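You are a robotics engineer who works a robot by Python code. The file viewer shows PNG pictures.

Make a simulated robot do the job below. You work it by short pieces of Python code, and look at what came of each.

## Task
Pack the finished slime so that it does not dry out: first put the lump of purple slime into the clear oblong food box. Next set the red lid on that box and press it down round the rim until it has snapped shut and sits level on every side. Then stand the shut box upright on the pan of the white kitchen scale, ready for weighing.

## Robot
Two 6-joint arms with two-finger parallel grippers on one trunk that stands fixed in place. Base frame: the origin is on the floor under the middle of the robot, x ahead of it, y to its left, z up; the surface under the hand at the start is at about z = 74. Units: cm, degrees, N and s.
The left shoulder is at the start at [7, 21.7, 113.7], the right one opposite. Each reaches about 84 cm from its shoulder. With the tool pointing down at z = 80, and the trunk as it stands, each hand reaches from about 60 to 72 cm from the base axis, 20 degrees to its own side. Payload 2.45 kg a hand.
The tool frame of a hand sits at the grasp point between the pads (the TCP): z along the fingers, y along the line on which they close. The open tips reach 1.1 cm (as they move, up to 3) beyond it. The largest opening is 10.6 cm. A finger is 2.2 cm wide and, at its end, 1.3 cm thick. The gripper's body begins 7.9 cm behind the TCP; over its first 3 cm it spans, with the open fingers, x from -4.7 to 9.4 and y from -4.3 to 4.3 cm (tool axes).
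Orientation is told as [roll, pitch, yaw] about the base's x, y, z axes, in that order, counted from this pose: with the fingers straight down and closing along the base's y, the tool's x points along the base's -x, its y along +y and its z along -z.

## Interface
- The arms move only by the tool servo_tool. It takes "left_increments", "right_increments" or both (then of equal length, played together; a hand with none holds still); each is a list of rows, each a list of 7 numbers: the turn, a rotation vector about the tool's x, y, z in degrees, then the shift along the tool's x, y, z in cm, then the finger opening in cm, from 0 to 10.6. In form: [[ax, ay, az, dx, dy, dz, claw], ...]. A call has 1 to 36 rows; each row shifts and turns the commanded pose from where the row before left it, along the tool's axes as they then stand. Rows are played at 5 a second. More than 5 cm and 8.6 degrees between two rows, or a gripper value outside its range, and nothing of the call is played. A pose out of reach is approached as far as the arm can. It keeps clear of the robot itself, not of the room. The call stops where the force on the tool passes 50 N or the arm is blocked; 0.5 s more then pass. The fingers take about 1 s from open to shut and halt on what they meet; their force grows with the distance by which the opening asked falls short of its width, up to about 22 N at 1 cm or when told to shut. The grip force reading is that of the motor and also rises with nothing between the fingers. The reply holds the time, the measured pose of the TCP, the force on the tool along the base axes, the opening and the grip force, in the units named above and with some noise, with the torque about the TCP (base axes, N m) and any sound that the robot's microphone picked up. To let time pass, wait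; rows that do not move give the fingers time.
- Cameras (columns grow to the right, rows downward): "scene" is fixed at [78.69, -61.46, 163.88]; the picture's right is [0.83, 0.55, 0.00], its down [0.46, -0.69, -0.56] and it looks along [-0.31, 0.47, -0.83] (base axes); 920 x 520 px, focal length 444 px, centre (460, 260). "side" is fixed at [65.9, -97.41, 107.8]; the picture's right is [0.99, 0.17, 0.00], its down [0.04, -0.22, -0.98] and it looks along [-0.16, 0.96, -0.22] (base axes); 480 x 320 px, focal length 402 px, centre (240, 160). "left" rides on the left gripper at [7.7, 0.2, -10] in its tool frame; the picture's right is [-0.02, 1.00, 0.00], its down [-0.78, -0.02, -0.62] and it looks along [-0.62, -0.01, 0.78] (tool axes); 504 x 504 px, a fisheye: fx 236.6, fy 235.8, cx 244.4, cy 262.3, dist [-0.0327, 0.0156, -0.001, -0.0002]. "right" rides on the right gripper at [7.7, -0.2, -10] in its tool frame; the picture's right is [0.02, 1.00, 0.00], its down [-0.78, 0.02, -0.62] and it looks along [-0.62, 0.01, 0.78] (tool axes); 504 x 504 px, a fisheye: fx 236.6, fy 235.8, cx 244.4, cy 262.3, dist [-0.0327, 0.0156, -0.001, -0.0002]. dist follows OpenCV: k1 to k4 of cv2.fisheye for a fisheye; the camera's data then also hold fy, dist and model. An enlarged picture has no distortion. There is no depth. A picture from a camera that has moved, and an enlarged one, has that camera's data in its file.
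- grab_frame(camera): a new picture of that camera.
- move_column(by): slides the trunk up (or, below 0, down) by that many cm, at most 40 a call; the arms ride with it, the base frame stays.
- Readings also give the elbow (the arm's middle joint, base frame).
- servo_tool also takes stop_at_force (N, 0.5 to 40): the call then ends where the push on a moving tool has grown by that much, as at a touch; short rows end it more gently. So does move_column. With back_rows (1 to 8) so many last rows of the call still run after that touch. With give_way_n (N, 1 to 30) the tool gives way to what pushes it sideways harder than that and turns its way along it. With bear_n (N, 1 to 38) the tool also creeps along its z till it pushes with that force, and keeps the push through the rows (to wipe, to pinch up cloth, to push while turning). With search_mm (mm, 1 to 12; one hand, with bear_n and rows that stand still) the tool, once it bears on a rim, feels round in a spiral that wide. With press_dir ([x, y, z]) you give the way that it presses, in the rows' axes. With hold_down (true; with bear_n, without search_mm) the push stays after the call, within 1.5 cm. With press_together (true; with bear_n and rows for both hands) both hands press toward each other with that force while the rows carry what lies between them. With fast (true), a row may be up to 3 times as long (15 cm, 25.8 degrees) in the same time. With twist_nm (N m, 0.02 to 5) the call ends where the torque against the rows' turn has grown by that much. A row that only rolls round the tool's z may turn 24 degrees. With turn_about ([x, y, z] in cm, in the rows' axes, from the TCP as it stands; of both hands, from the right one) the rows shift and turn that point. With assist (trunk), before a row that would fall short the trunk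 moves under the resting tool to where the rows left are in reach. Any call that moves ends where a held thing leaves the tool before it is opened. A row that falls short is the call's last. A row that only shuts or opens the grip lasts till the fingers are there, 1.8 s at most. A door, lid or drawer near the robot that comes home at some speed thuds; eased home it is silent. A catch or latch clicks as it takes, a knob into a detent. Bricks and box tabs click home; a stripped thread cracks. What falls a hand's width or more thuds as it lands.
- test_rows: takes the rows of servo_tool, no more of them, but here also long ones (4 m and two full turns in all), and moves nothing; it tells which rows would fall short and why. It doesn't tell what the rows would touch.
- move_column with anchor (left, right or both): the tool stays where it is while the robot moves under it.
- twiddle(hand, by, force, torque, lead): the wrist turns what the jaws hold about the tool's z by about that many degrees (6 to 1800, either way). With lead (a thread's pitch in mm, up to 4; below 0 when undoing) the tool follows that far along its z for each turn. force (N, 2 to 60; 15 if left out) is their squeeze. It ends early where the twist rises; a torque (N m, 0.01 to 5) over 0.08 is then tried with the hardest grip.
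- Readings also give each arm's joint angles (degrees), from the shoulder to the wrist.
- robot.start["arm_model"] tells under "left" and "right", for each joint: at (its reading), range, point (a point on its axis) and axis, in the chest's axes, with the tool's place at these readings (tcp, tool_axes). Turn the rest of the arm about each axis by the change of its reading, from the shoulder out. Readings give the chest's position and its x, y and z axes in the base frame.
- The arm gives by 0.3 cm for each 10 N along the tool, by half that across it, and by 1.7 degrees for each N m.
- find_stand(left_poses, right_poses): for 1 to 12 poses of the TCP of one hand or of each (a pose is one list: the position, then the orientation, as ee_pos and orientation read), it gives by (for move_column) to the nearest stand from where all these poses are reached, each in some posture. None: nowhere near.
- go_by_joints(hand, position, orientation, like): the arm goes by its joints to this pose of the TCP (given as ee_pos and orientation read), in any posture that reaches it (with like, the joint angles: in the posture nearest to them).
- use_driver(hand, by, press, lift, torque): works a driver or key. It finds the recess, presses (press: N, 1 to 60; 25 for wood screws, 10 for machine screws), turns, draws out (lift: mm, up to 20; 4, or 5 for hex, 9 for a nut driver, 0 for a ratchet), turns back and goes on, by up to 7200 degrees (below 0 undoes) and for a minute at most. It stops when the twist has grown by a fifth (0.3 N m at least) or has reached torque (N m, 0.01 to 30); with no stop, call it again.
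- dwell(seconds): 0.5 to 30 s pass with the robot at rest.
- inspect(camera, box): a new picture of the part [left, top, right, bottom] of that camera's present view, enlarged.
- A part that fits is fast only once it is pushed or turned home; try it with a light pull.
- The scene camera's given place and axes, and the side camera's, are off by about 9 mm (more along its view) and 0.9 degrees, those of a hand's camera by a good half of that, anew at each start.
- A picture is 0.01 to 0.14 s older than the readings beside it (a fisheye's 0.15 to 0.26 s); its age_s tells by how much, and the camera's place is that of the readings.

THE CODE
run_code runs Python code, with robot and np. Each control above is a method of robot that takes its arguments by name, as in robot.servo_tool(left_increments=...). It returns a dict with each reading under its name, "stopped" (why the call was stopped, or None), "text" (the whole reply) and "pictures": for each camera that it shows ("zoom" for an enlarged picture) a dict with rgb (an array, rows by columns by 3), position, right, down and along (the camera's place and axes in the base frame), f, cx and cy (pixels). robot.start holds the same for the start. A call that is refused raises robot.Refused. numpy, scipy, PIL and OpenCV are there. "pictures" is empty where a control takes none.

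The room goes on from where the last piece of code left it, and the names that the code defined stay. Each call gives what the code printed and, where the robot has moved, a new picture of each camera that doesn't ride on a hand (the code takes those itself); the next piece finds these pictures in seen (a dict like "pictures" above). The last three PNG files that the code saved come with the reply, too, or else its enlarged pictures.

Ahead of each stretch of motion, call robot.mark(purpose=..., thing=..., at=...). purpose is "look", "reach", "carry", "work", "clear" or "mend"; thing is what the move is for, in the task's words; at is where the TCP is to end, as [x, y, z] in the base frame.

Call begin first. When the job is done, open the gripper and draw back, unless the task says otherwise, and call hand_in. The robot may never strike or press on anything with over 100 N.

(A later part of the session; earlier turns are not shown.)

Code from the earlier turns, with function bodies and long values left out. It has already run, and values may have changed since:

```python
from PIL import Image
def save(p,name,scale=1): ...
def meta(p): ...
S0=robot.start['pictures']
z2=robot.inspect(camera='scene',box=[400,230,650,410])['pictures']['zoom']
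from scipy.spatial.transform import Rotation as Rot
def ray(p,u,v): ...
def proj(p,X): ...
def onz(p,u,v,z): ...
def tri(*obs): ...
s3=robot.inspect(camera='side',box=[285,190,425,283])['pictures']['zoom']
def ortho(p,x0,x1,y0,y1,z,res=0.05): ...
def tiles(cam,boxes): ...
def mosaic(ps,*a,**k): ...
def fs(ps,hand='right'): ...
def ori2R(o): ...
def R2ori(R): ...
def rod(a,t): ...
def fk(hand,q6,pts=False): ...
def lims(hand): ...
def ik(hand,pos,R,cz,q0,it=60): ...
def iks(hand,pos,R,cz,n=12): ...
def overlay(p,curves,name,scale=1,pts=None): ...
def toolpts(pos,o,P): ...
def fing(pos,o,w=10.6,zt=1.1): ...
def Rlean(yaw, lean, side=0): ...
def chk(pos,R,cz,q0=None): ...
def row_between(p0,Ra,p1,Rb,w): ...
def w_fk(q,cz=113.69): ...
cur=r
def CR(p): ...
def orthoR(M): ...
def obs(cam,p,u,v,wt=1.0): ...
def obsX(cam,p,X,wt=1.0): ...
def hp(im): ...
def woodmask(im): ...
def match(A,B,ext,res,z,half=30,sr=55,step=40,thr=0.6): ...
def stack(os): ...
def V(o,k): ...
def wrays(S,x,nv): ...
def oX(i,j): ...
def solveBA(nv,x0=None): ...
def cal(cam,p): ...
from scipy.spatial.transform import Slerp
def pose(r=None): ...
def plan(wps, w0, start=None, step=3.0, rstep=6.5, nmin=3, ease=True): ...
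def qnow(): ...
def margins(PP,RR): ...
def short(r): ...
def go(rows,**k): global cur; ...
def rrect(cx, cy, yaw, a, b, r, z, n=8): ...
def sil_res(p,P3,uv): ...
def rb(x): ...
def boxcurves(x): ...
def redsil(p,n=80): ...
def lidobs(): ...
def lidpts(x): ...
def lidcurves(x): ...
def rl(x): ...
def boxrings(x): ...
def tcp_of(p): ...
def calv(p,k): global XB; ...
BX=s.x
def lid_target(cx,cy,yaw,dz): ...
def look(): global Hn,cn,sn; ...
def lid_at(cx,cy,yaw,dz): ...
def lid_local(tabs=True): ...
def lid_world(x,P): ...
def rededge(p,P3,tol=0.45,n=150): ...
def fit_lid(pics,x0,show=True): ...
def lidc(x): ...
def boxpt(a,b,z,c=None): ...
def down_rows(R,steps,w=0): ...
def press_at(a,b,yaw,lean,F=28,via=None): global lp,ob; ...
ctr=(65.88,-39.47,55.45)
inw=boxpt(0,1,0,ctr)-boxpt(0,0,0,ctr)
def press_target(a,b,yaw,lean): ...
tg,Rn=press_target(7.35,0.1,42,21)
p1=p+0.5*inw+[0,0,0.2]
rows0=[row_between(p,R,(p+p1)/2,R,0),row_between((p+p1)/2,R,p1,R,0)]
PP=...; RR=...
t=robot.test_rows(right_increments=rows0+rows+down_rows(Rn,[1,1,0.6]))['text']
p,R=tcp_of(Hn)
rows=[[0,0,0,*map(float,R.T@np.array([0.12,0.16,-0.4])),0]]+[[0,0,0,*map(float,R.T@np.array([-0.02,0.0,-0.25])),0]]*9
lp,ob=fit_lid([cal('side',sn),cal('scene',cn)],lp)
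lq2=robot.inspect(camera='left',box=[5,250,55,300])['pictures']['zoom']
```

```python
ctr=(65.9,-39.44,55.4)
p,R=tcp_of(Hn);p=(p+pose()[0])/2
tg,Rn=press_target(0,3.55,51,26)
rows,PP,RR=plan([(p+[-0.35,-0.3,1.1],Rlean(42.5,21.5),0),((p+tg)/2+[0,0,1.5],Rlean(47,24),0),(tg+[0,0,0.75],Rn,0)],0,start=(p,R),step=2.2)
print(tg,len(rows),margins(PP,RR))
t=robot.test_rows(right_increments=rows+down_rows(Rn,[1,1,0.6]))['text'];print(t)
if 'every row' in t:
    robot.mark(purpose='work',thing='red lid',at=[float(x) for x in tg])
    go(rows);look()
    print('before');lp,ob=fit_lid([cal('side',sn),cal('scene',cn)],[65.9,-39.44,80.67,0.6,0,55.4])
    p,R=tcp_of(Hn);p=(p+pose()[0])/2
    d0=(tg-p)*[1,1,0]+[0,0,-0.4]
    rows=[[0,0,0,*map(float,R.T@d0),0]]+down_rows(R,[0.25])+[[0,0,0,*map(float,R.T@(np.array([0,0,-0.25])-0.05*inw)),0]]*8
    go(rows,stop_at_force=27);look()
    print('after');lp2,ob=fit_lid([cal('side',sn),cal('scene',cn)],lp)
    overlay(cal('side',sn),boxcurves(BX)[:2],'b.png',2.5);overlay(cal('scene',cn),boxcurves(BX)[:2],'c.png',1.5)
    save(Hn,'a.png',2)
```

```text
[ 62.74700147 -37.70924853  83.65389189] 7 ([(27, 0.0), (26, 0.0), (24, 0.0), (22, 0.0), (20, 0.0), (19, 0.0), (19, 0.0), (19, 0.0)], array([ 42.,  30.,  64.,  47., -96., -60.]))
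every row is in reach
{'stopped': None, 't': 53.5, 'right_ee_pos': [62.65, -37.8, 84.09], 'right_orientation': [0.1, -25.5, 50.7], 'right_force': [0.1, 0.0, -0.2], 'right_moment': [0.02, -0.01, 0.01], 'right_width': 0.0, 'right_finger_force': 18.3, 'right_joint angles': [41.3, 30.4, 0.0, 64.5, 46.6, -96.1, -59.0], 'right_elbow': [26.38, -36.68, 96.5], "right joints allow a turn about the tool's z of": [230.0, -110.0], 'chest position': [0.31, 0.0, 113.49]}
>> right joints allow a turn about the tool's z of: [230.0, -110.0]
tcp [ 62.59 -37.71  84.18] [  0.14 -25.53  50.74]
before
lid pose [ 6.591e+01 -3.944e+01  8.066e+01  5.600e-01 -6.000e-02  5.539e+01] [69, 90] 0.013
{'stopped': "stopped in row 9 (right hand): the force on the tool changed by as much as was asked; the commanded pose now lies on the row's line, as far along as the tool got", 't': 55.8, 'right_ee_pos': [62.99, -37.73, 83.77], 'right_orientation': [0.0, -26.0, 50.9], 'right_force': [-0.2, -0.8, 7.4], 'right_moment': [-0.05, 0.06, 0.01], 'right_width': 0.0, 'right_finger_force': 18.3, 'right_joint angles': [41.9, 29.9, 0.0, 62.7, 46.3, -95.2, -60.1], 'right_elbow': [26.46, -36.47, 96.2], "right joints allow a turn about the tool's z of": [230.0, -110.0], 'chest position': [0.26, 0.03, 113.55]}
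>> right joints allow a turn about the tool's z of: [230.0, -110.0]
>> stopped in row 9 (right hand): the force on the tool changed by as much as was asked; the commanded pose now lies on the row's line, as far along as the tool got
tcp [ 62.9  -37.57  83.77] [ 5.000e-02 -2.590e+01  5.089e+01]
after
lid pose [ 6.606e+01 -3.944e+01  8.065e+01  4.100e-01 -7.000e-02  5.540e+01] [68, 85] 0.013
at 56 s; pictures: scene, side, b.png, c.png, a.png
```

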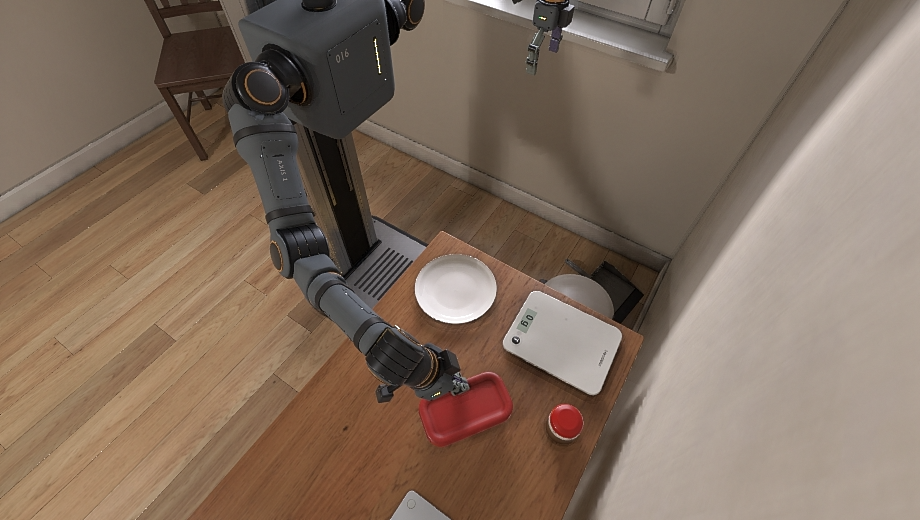

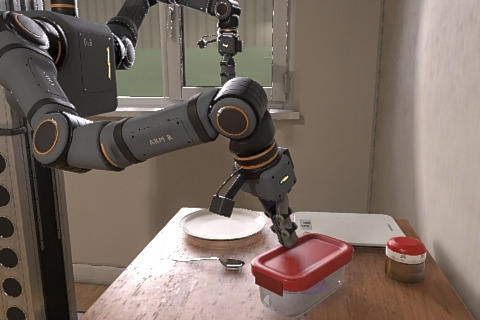

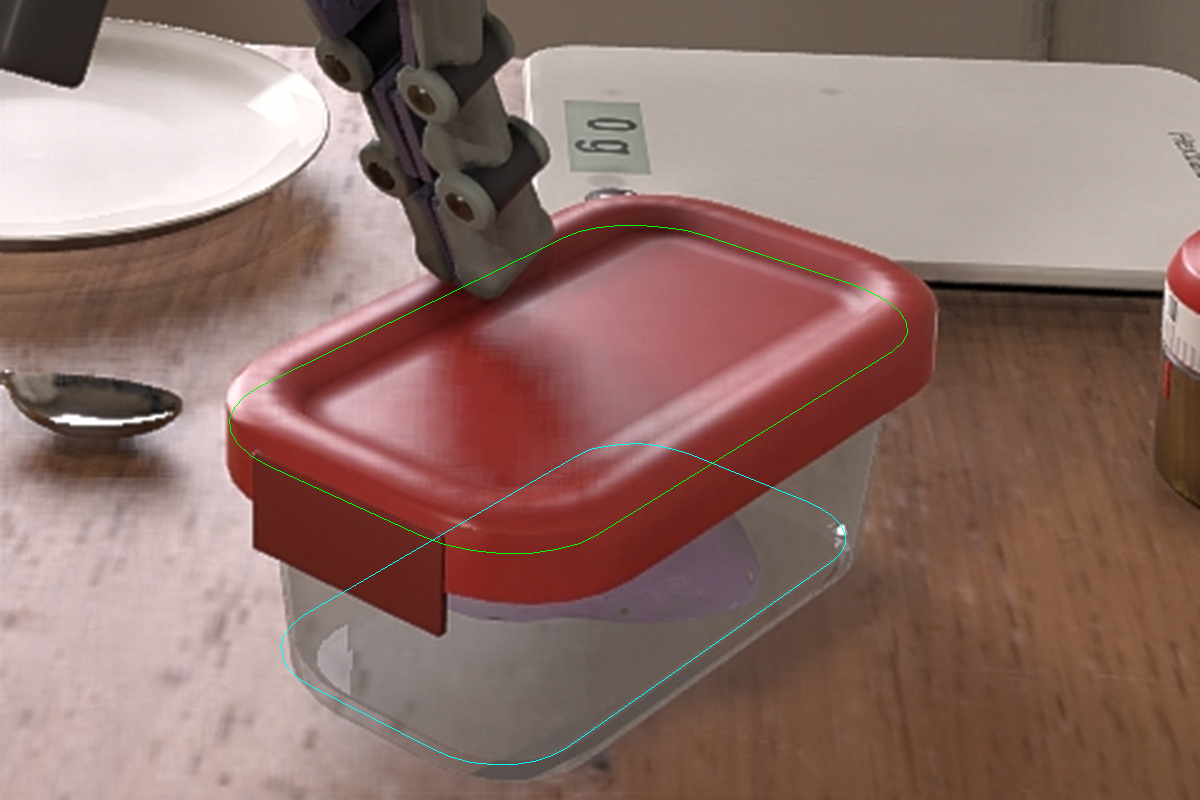

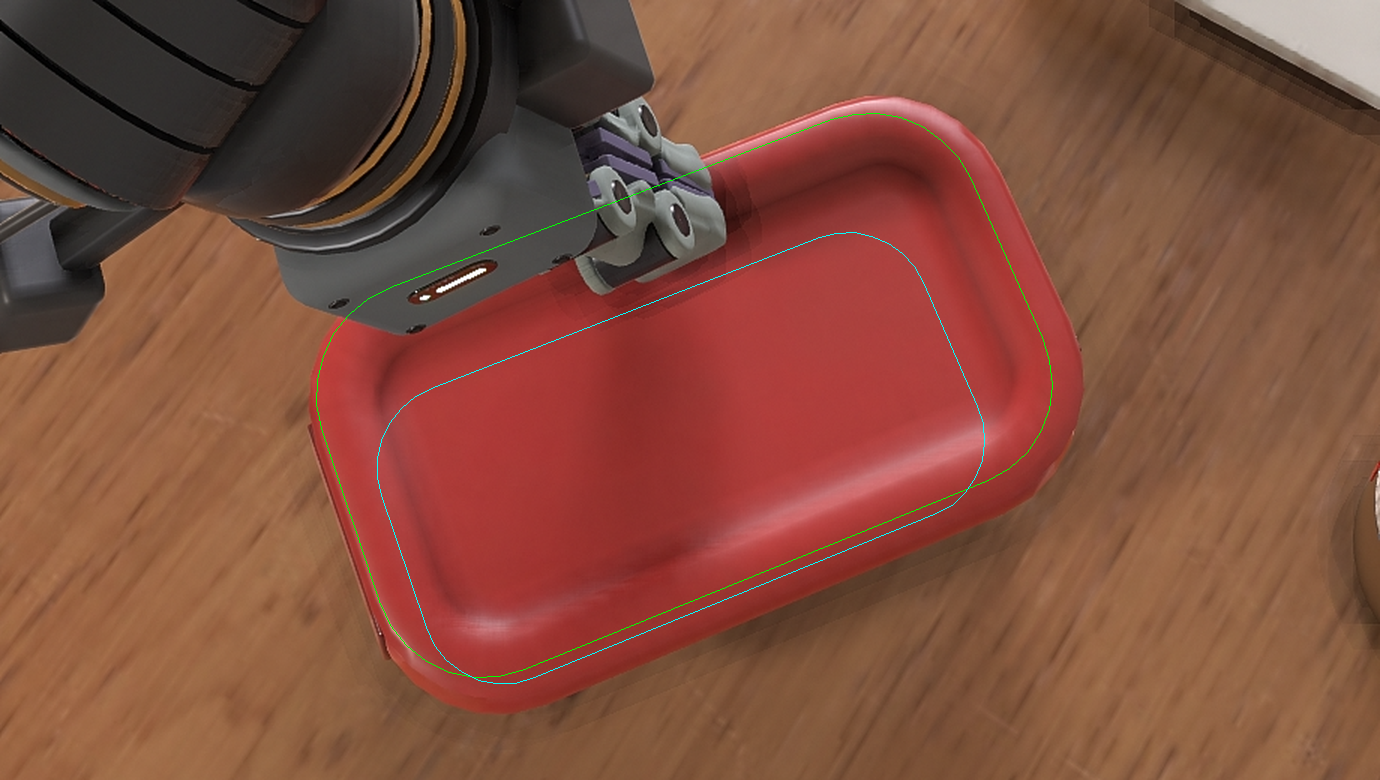

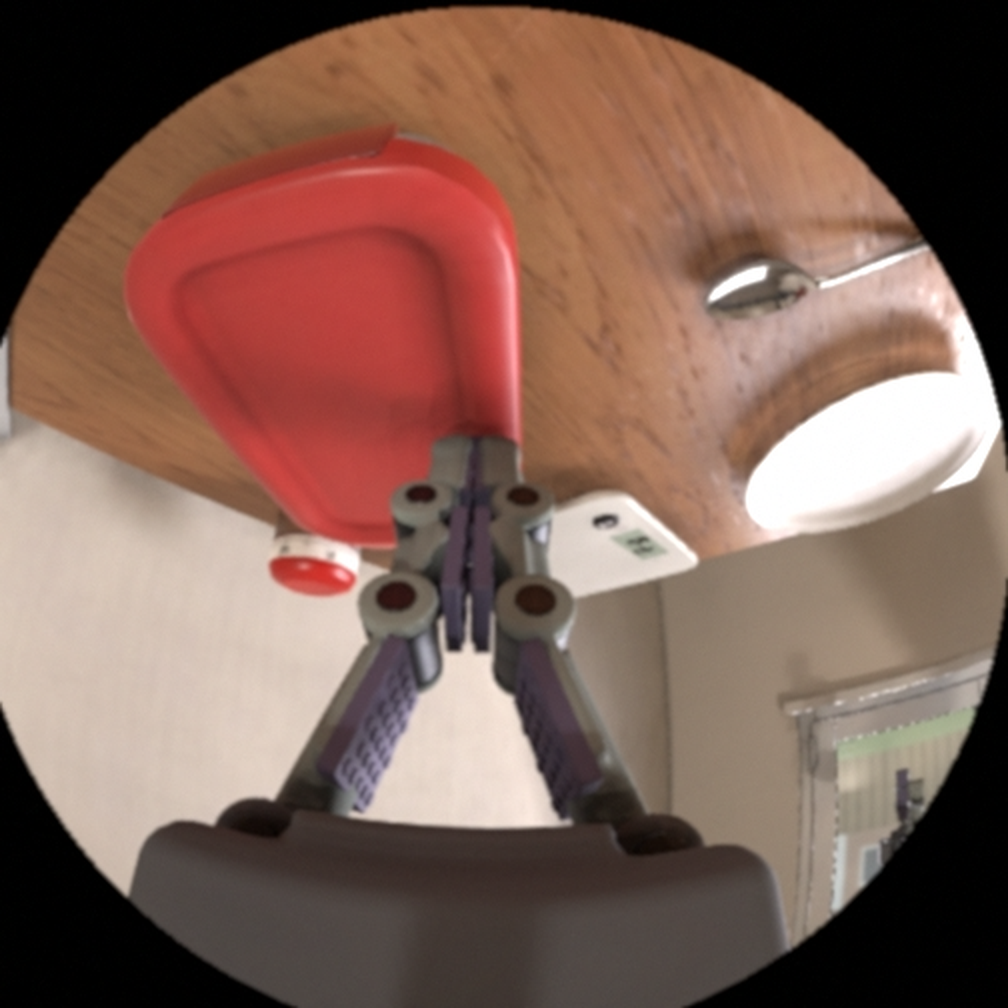

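```python
ctr=(66.05,-39.44,55.4)
ub=boxpt(1,0,0,ctr)-boxpt(0,0,0,ctr)
Rb=Rlean(55.4,32)
for z in (79.7,82.5,84): print(chk(boxpt(-0.1,0,z,ctr),Rb,113.55))
for z in (81.5,84,87): print('scale',chk([76.3,-15.3,z],Rlean(3,32),113.55))
p,R=tcp_of(Hn);p=(p+pose()[0])/2
rows,PP,RR=plan([(p+[0.1,-0.05,1.0],Rlean(51.5,27),1.5),(boxpt(-0.3,1.3,84.7,ctr),Rlean(54,30),8.5),(boxpt(-0.3,0,82.9,ctr),Rb,10.6)],0,start=(p,R),step=1.5)
rows[0][6]=0
print(len(rows),margins(PP,RR),[round(r[6],1) for r in rows],PP[:,2].round(1))
t=robot.test_rows(right_increments=rows+down_rows(Rb,[1.6,1.6],10.6))['text'];print(t)
if 'every row' in t:
    robot.mark(purpose='reach',thing='shut box',at=[float(x) for x in boxpt(-0.1,0,79.7,ctr)])
    go(rows);look()
    lp,ob=fit_lid([cal('side',sn),cal('scene',cn)],lp2)
    p,R=tcp_of(Hn)
    overlay(cal('side',sn),fing(p,R2ori(R),10.66,1.0),'b.png',2.5)
    hz=robot.inspect(camera='right',box=[110,90,370,350])['pictures']['zoom']
    overlay(cal('right',hz),lidc(lp)+fing(p,R2ori(R),10.66,1.0),'a.png',2)
Image.fromarray(ortho(cal('scene',z2),60,90,-28,-2,75.72,res=0.03)).save('c.png')
```

```text
[ 54.  28.  33.  47. -84. -80.] e0.0 m31
[ 54.  29.  39.  48. -88. -76.] e0.0 m27
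[ 54.  29.  41.  48. -90. -75.] e0.0 m25
scale [ 54.  -6.  44.  -4. -66.   1.] e0.0 m17
scale [ 54.  -6.  47.  -4. -70.   1.] e0.0 m17
scale [ 56.  -6.  50.  -4. -74.   1.] e0.0 m17
6 ([(20, 0.0), (19, 0.0), (20, 0.0), (21, 0.0), (23, 0.0), (25, 0.0), (26, 0.0)], array([ 54.,  29.,  40.,  48., -89., -76.])) [0, 3.0, 7.0, 9.2, 10.1, 10.6] [83.8 84.4 84.8 84.7 84.4 83.5 82.9]
every row is in reach
{'stopped': None, 't': 57.5, 'right_ee_pos': [65.89, -39.85, 82.47], 'right_orientation': [0.2, -31.8, 55.3], 'right_force': [0.7, 0.0, -0.3], 'right_moment': [-0.01, 0.0, -0.02], 'right_width': 10.55, 'right_finger_force': 0.0, 'right_joint angles': [52.8, 29.3, 0.0, 40.4, 48.4, -89.1, -75.9], 'right_elbow': [29.45, -36.27, 100.35], "right joints allow a turn about the tool's z of": [240.0, -90.0], 'chest position': [0.34, 0.09, 113.55]}
>> right joints allow a turn about the tool's z of: [240.0, -90.0]
tcp [ 65.75 -39.85  82.5 ] [  0.16 -31.8   55.33]
lid pose [ 66.05 -39.44  80.66   0.53  -0.1   55.38] [54, 79] 0.019
at 58 s; pictures: scene, side, b.png, a.png, c.png
```

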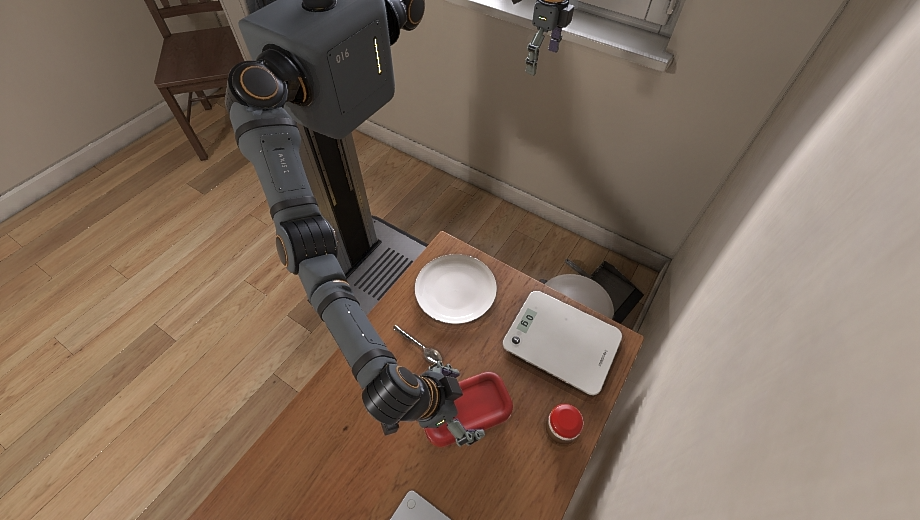

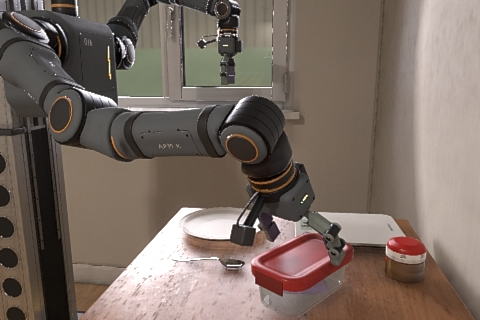

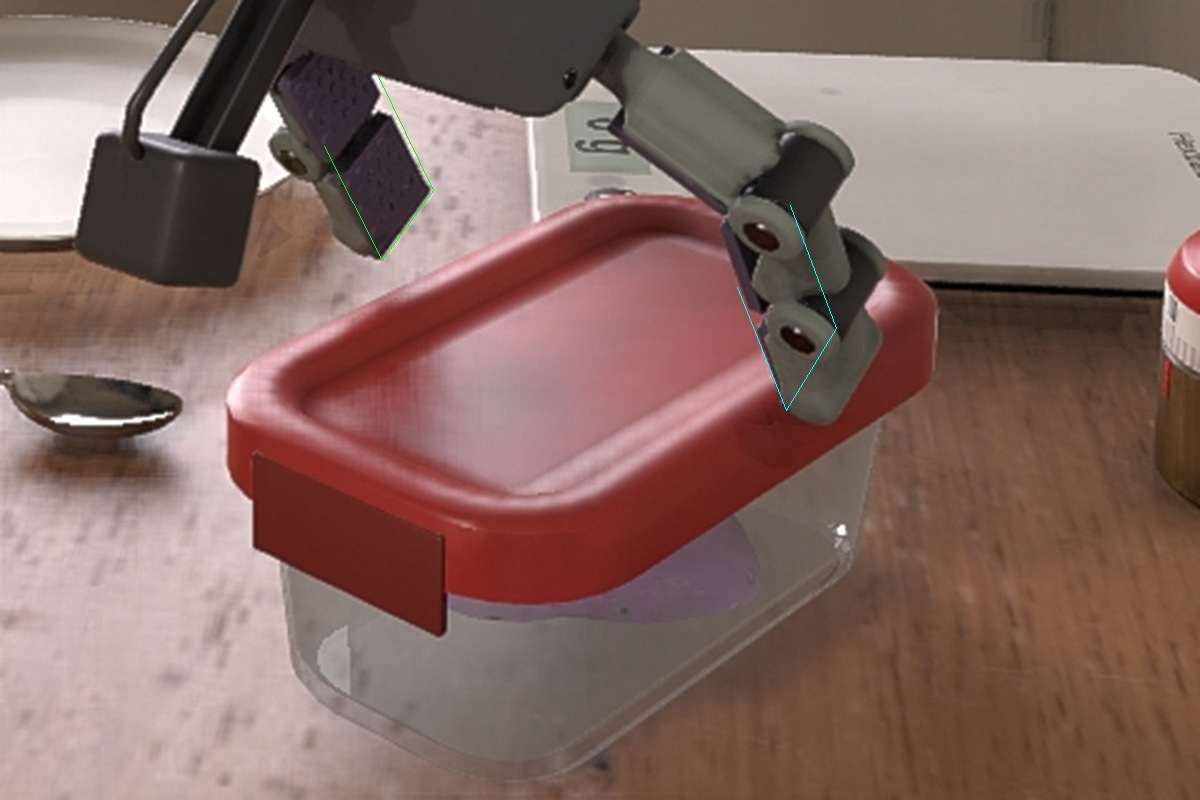

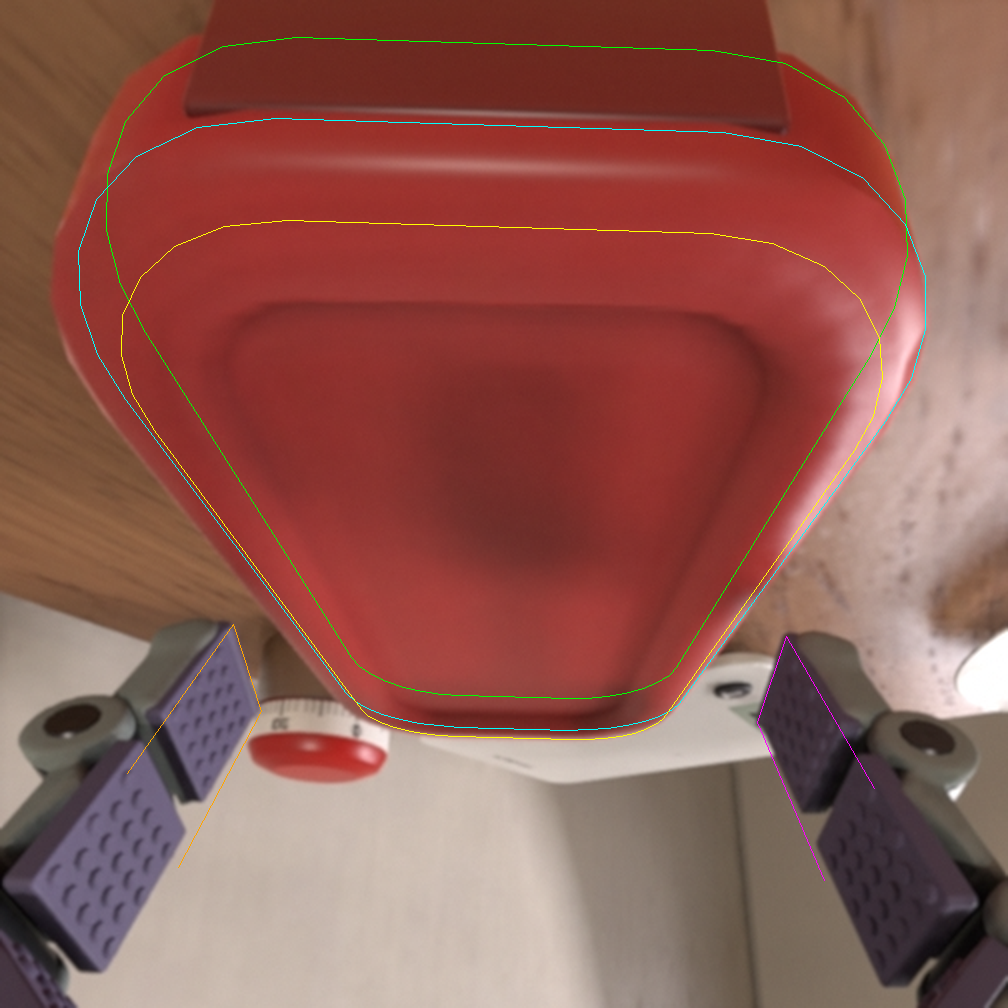

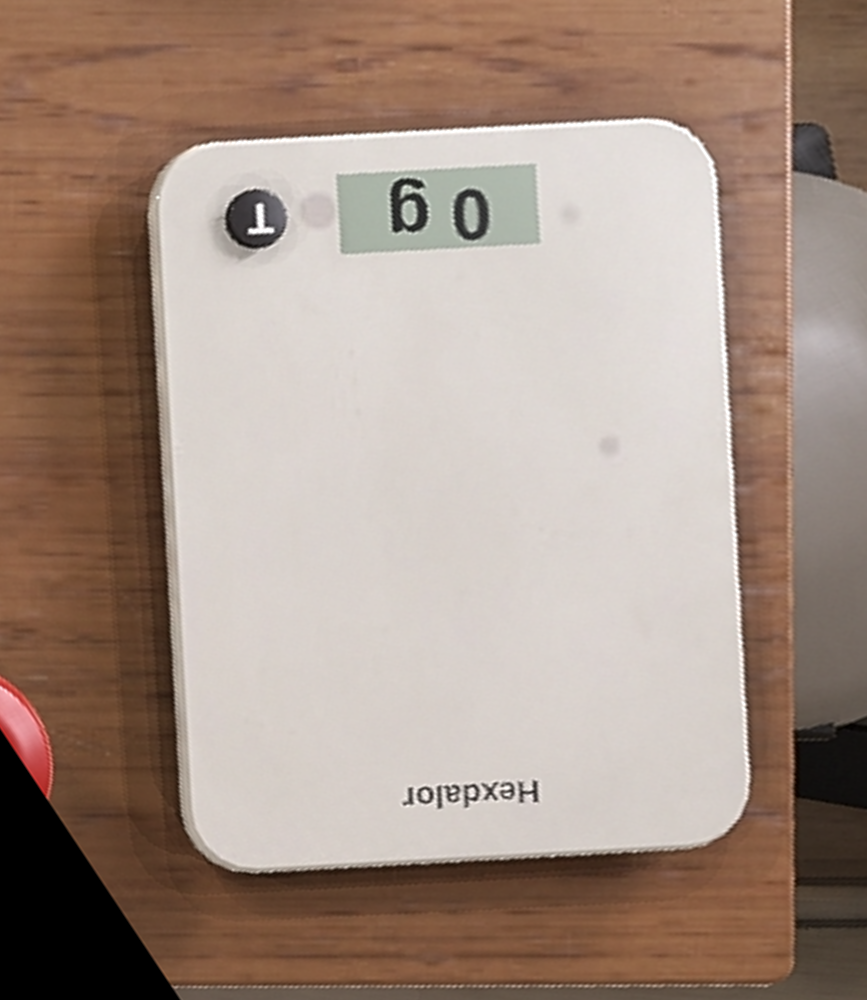

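```python
p,R=tcp_of(Hn);p=(p+pose()[0])/2
tg=boxpt(-0.1,-0.08,79.7,ctr)
rows,PP,RR=plan([(tg,Rb,10.6)],10.6,start=(p,R),step=1.0)
r=go(rows,stop_at_force=6)
if not r['stopped']:
    r=go([[0,0,0,0,0,0,8.7],[0,0,0,0,0,0,8.7]]);look();gp=cur
    pG,RG=tcp_of(Hn);pG=(pG+pose()[0])/2
    lpG,ob=fit_lid([cal('side',sn),cal('scene',cn)],lp)
    overlay(cal('side',sn),[],'a.png',2.5)
    if 9.5<r['right_width']<10.0:
        robot.mark(purpose='carry',thing='shut box',at=[76.4,-14.3,81.5])
        r=go(down_rows(RG,[-0.3,-0.5,-0.7,-0.7,-0.3],8.7));look()
        lp,ob=fit_lid([cal('side',sn),cal('scene',cn)],lpG+[0,0,2.5,0,0,0])
        overlay(cal('side',sn),[],'b.png',2.5)
        lq3=robot.inspect(camera='left',box=[3,250,58,305])['pictures']['zoom'];save(lq3,'c.png',2)
```

```text
{'stopped': None, 't': 59.4, 'right_ee_pos': [66.11, -39.43, 79.7], 'right_orientation': [0.2, -31.7, 55.4], 'right_force': [0.0, 0.3, 0.8], 'right_moment': [0.0, -0.01, 0.0], 'right_width': 10.55, 'right_finger_force': 0.0, 'right_joint angles': [53.4, 28.0, 0.0, 34.9, 47.5, -85.1, -79.0], 'right_elbow': [29.8, -35.56, 100.25], "right joints allow a turn about the tool's z of": [250.0, -90.0], 'chest position': [0.35, 0.09, 113.55]}
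>> right joints allow a turn about the tool's z of: [250.0, -90.0]
{'stopped': None, 't': 60.4, 'right_ee_pos': [66.14, -39.47, 79.67], 'right_orientation': [0.3, -31.7, 55.3], 'right_force': [-0.3, 0.0, 0.1], 'right_mean force': [0.15, 0.19, 0.07], 'right_moment': [0.03, 0.0, -0.02], 'right_width': 9.77, 'right_finger_force': 21.4, 'right_joint angles': [53.8, 28.0, 0.0, 34.2, 47.3, -85.0, -79.2], 'right_elbow': [30.08, -35.64, 100.69], "right joints allow a turn about the tool's z of": [250.0, -90.0], 'chest position': [0.36, 0.09, 113.55]}
>> right joints allow a turn about the tool's z of: [250.0, -90.0]
tcp [ 66.05 -39.45  79.7 ] [  0.35 -31.66  55.21]
lid pose [ 6.605e+01 -3.941e+01  8.070e+01  1.180e+00  6.000e-02  5.558e+01] [34, 82] 0.011
{'stopped': None, 't': 62.0, 'right_ee_pos': [65.98, -39.51, 82.13], 'right_orientation': [0.3, -31.7, 55.3], 'right_force': [0.1, -0.2, -1.9], 'right_moment': [0.0, 0.02, -0.02], 'right_width': 9.77, 'right_finger_force': 21.6, 'right_joint angles': [53.1, 28.8, 0.0, 39.6, 47.8, -88.6, -76.0], 'right_elbow': [29.66, -36.08, 100.3], "right joints allow a turn about the tool's z of": [240.0, -90.0], 'chest position': [0.38, 0.08, 113.55]}
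>> right joints allow a turn about the tool's z of: [240.0, -90.0]
tcp [ 66.04 -39.5   82.09] [  0.38 -31.72  55.22]
lid pose [ 66.01 -39.36  83.21   1.04   0.25  55.63] [26, 84] 0.011
at 62 s; pictures: scene, side, a.png, b.png, c.png
```

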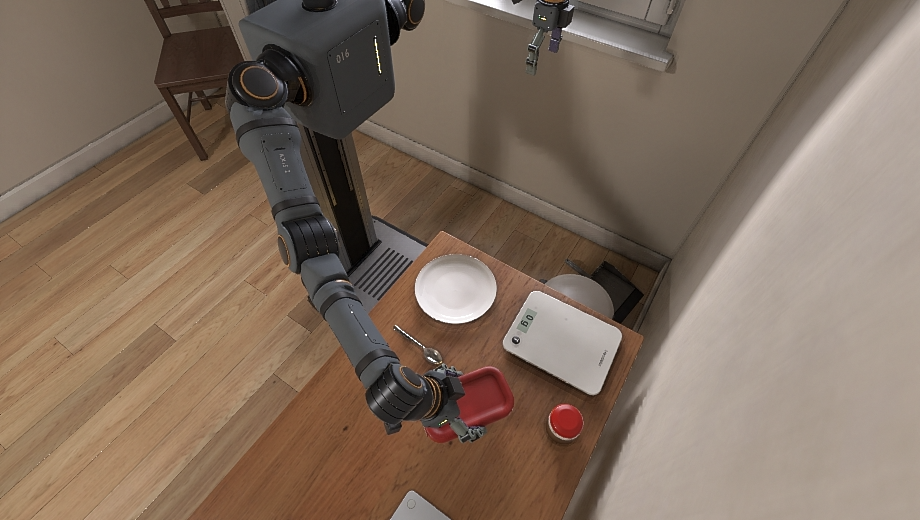

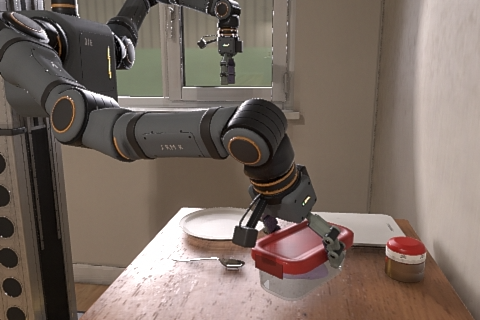

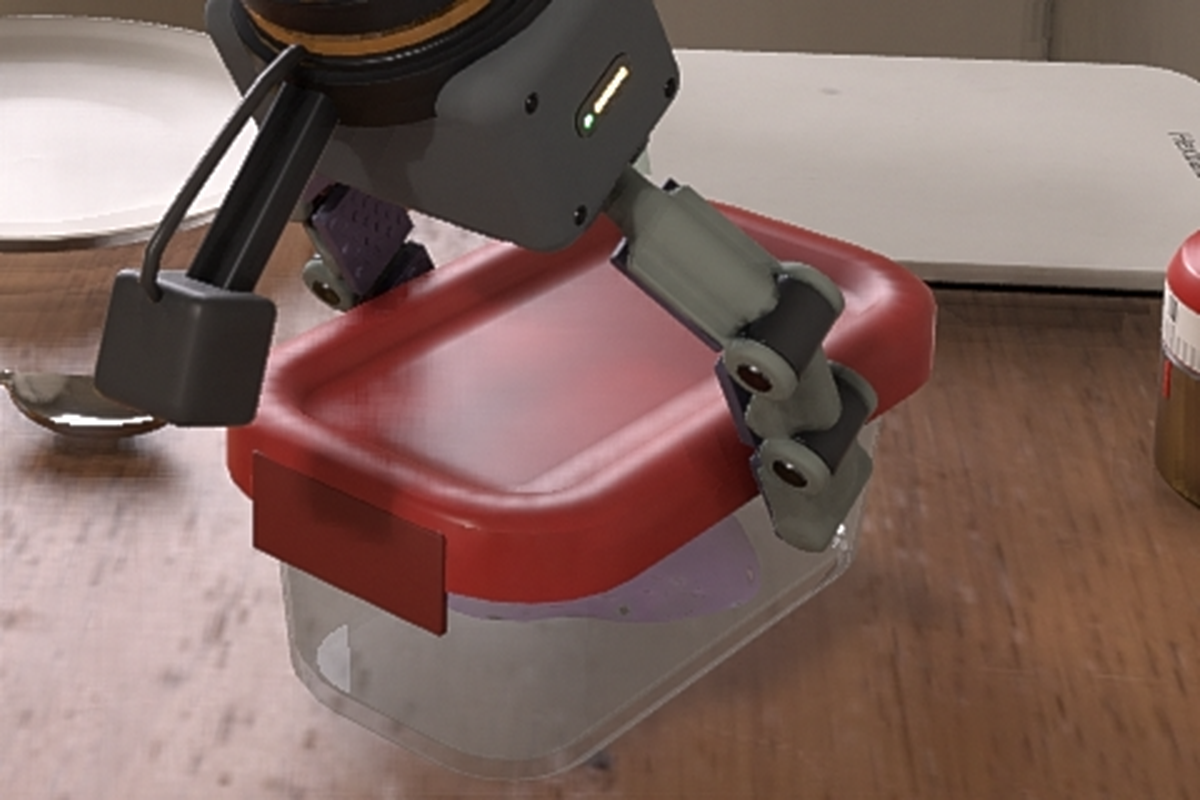

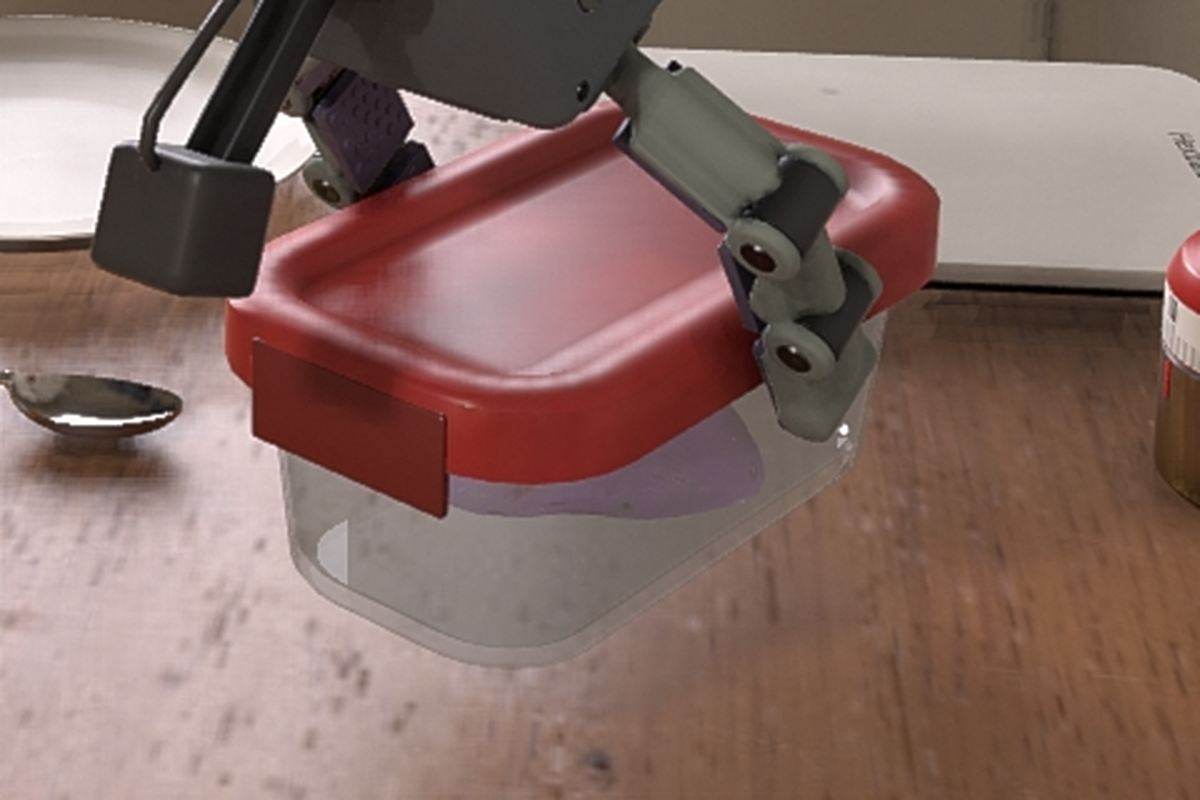

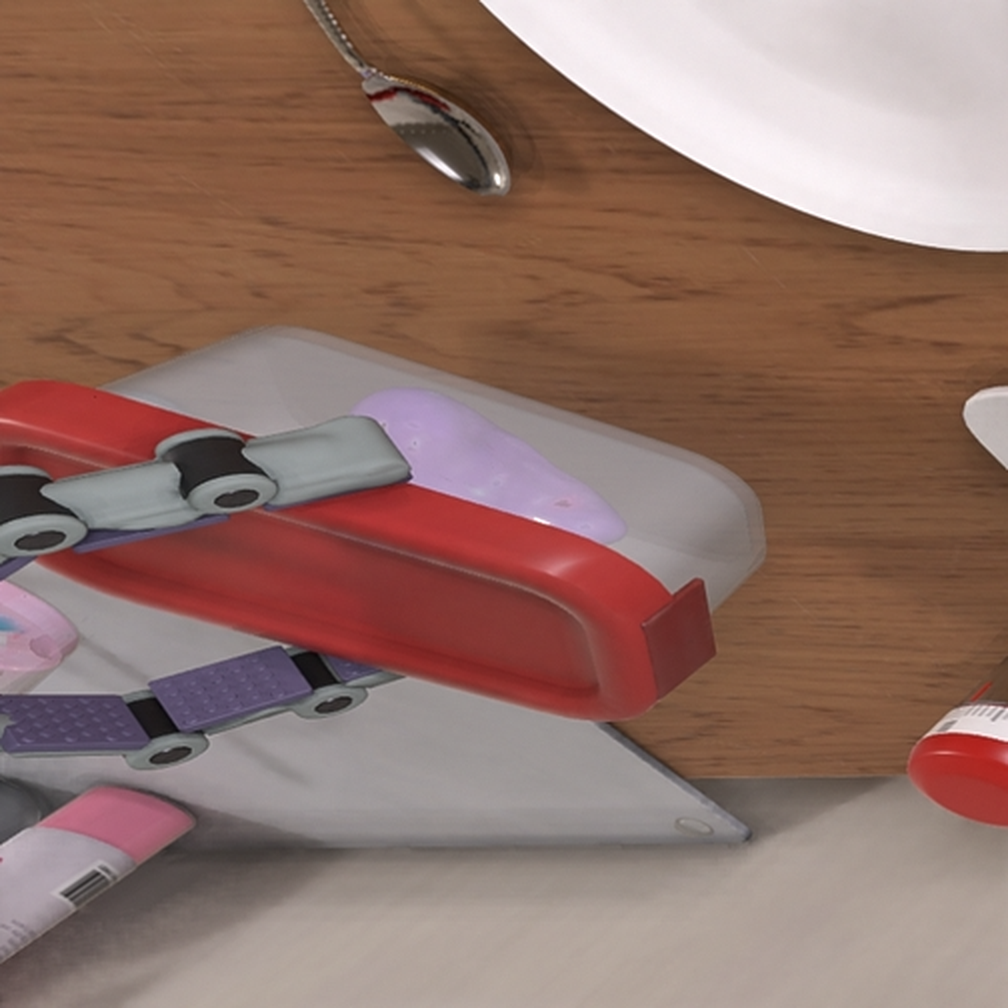

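```python
RGm=ori2R([0.33,-31.68,55.25]);Bc=np.array([66.05,-39.44,0])
def box_target(cx,cy,yaw,dz):
    Rz=Rot.from_euler('z',yaw-55.4,degrees=True).as_matrix()
    return np.array([cx,cy,dz])+Rz@(pG-Bc),Rz@RGm
p,R=tcp_of(Hn);p=(p+pose()[0])/2
wps=[(*box_target(67.0,-32,44,4.2),8.7),(*box_target(71,-20.5,18,4.4),8.7),(*box_target(75.8,-14.8,4,3.8),8.7),(*box_target(76.4,-14.3,3,2.6),8.7)]
rows,PP,RR=plan(wps,8.7,start=(p,R),step=2.3,rstep=5)
print(len(rows),margins(PP,RR))
tc=tri((cal('scene',S0['scene']),566,420),(cal('side',s3),830/2,352/2));print('timer top',tc)
cl=[]
for p_,R_ in zip(PP,RR):
    yw=R2ori(R_)[2];o=np.vstack([rrect(p_[0],p_[1],yw,8.6,4.9,3,0),[boxpt(a,-7.4,0,(p_[0],p_[1],yw)) for a in (-3,1.5)]])
    cl.append(np.linalg.norm(o[:,:2]-tc[0][:2],axis=1).min()-3.3)
print(np.round(cl,1))
t=robot.test_rows(right_increments=rows+down_rows(RR[-1],[1.2],8.7))['text'];print(t)
def look2():
    global Hn,sn,cn
    Hn=robot.grab_frame(camera='right')['pictures']['right']
    sn=robot.inspect(camera='side',box=[275,160,425,260])['pictures']['zoom']
    cn=robot.inspect(camera='scene',box=[465,280,675,400])['pictures']['zoom']
    print('tcp',tcp_of(Hn)[0].round(2),R2ori(tcp_of(Hn)[1]).round(2))
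if 'every row' in t and min(cl)>2:
    go(rows);look2()
    save(sn,'a.png',2.5);save(cn,'b.png',1.5)
    lq3=robot.inspect(camera='left',box=[45,260,125,340])['pictures']['zoom'];save(lq3,'c.png',2)
```

```text
15 ([(27, 0.0), (27, 0.0), (26, 0.0), (26, 0.0), (27, 0.0), (28, 0.0), (29, 0.0), (30, 0.0), (31, 0.0), (30, 0.0), (26, 0.0), (23, 0.0), (20, 0.0), (18, 0.0), (16, 0.0), (16, 0.0)], array([ 55.,  -7.,  43.,  -5., -67.,   2.]))
timer top (array([ 82.69, -31.24,  80.18]), [0.01, 0.01])
[6.6 6.2 5.5 4.8 4.3 4.  3.9 4.1 4.5 5.  5.7 5.9 6.2 6.8 7.1 7.2]
every row is in reach
{'stopped': None, 't': 66.3, 'right_ee_pos': [76.48, -14.42, 82.46], 'right_orientation': [0.1, -31.9, 3.1], 'right_force': [1.0, 0.6, -1.3], 'right_moment': [0.02, 0.01, 0.01], 'right_width': 9.77, 'right_finger_force': 21.4, 'right_joint angles': [53.5, -6.9, 0.0, 46.3, -5.0, -67.9, 1.8], 'right_elbow': [32.47, -18.22, 98.2], "right joints allow a turn about the tool's z of": [170.0, -170.0], 'chest position': [0.34, 0.17, 113.66]}
>> right joints allow a turn about the tool's z of: [170.0, -170.0]
tcp [ 76.35 -14.43  82.46] [  0.19 -31.75   3.08]
at 66 s; pictures: scene, side, a.png, b.png, c.png
```

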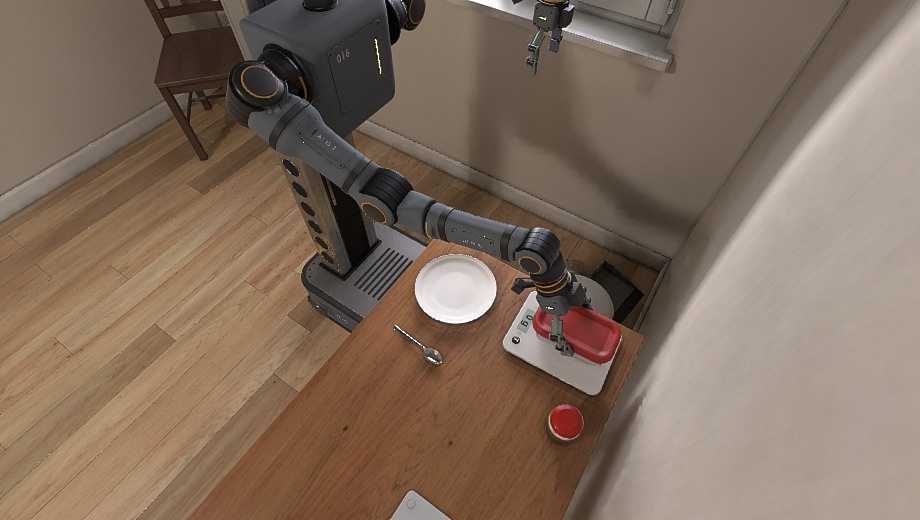

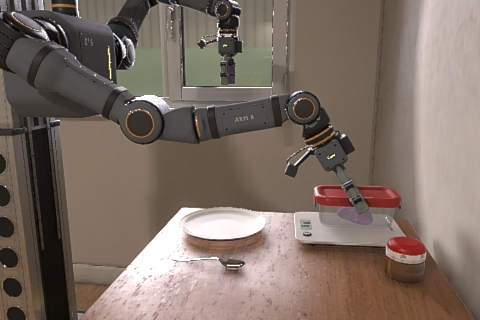

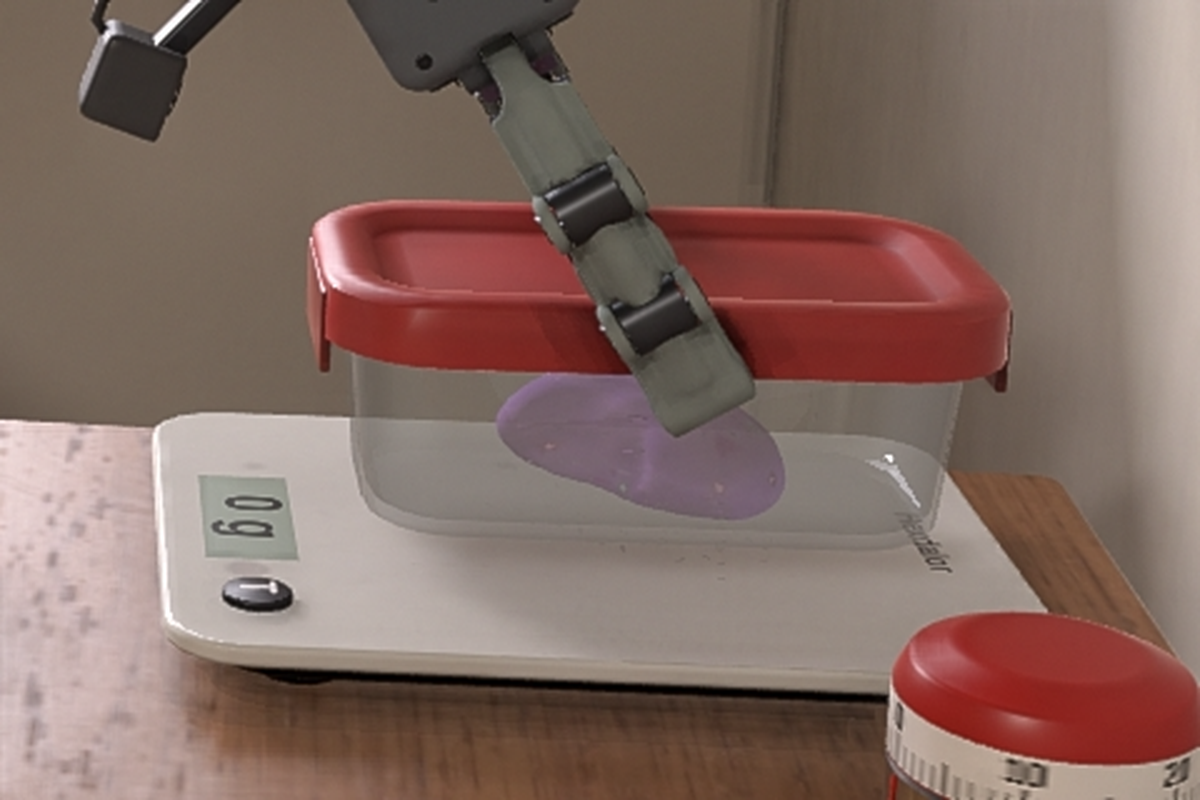

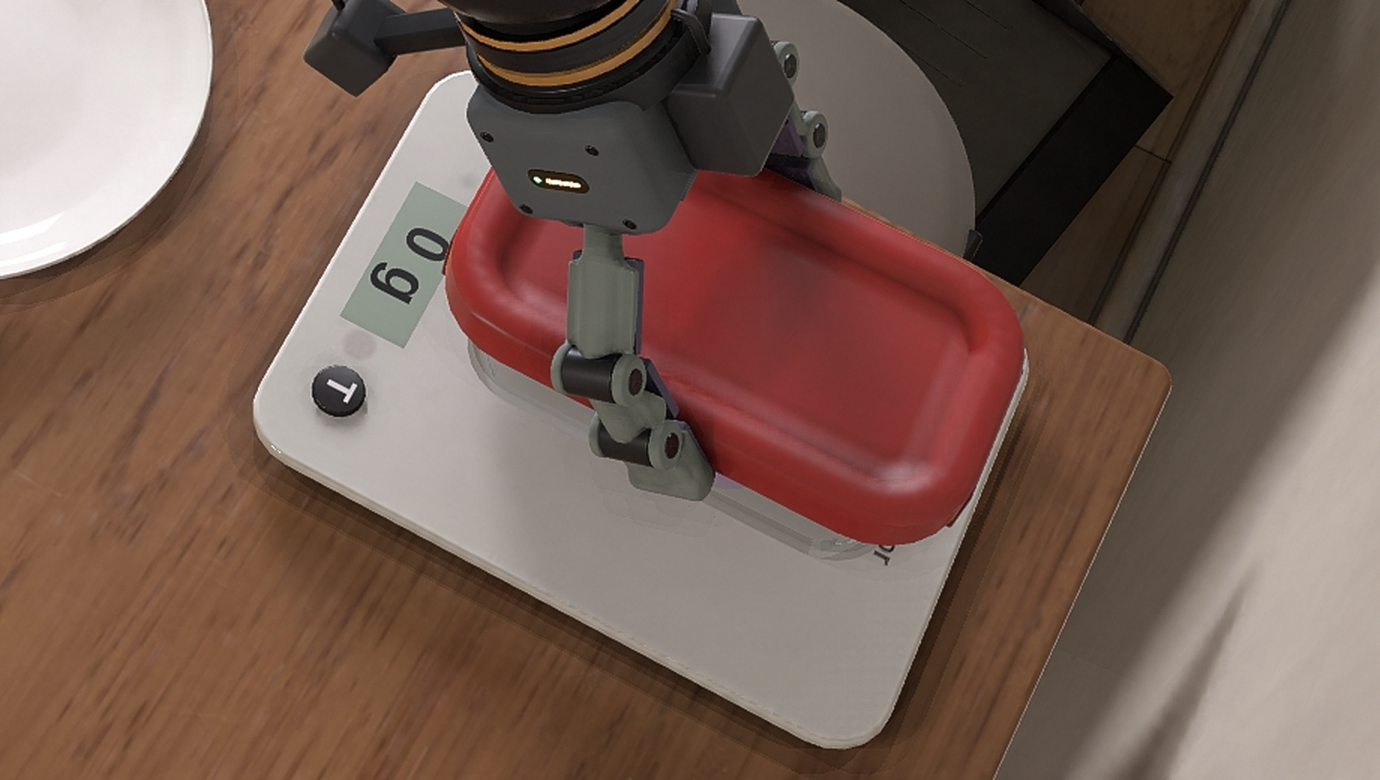

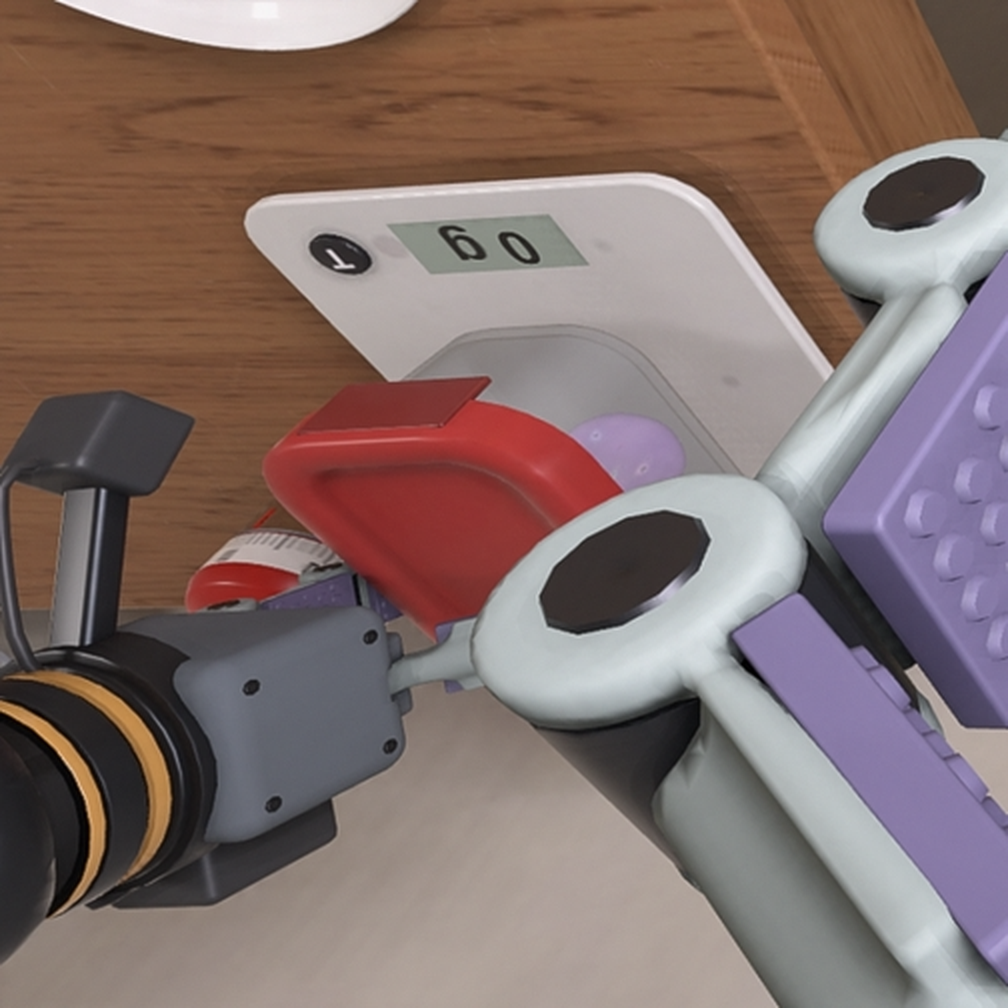

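```python
p,R=tcp_of(Hn)
r=go(down_rows(R,[0.3,0.25,0.15,0.12,0.1,0.1,0.1,0.1,0.1],8.7),stop_at_force=2.5);look2()
save(sn,'a.png',2.5)
```

```text
{'stopped': "stopped in row 9 (right hand): the force on the tool changed by as much as was asked; the commanded pose now lies on the row's line, as far along as the tool got", 't': 68.6, 'right_ee_pos': [76.47, -14.37, 81.49], 'right_orientation': [0.2, -31.9, 3.0], 'right_force': [0.7, -0.3, -0.6], 'right_moment': [0.03, 0.0, 0.0], 'right_width': 9.77, 'right_finger_force': 21.5, 'right_joint angles': [53.3, -6.8, 0.0, 45.0, -5.0, -66.4, 2.0], 'right_elbow': [32.36, -18.14, 98.24], "right joints allow a turn about the tool's z of": [170.0, -170.0], 'chest position': [0.34, 0.18, 113.65]}
>> right joints allow a turn about the tool's z of: [170.0, -170.0]
>> stopped in row 9 (right hand): the force on the tool changed by as much as was asked; the commanded pose now lies on the row's line, as far along as the tool got
tcp [ 76.38 -14.36  81.57] [  0.26 -31.97   2.96]
at 69 s; pictures: scene, side, a.png
```

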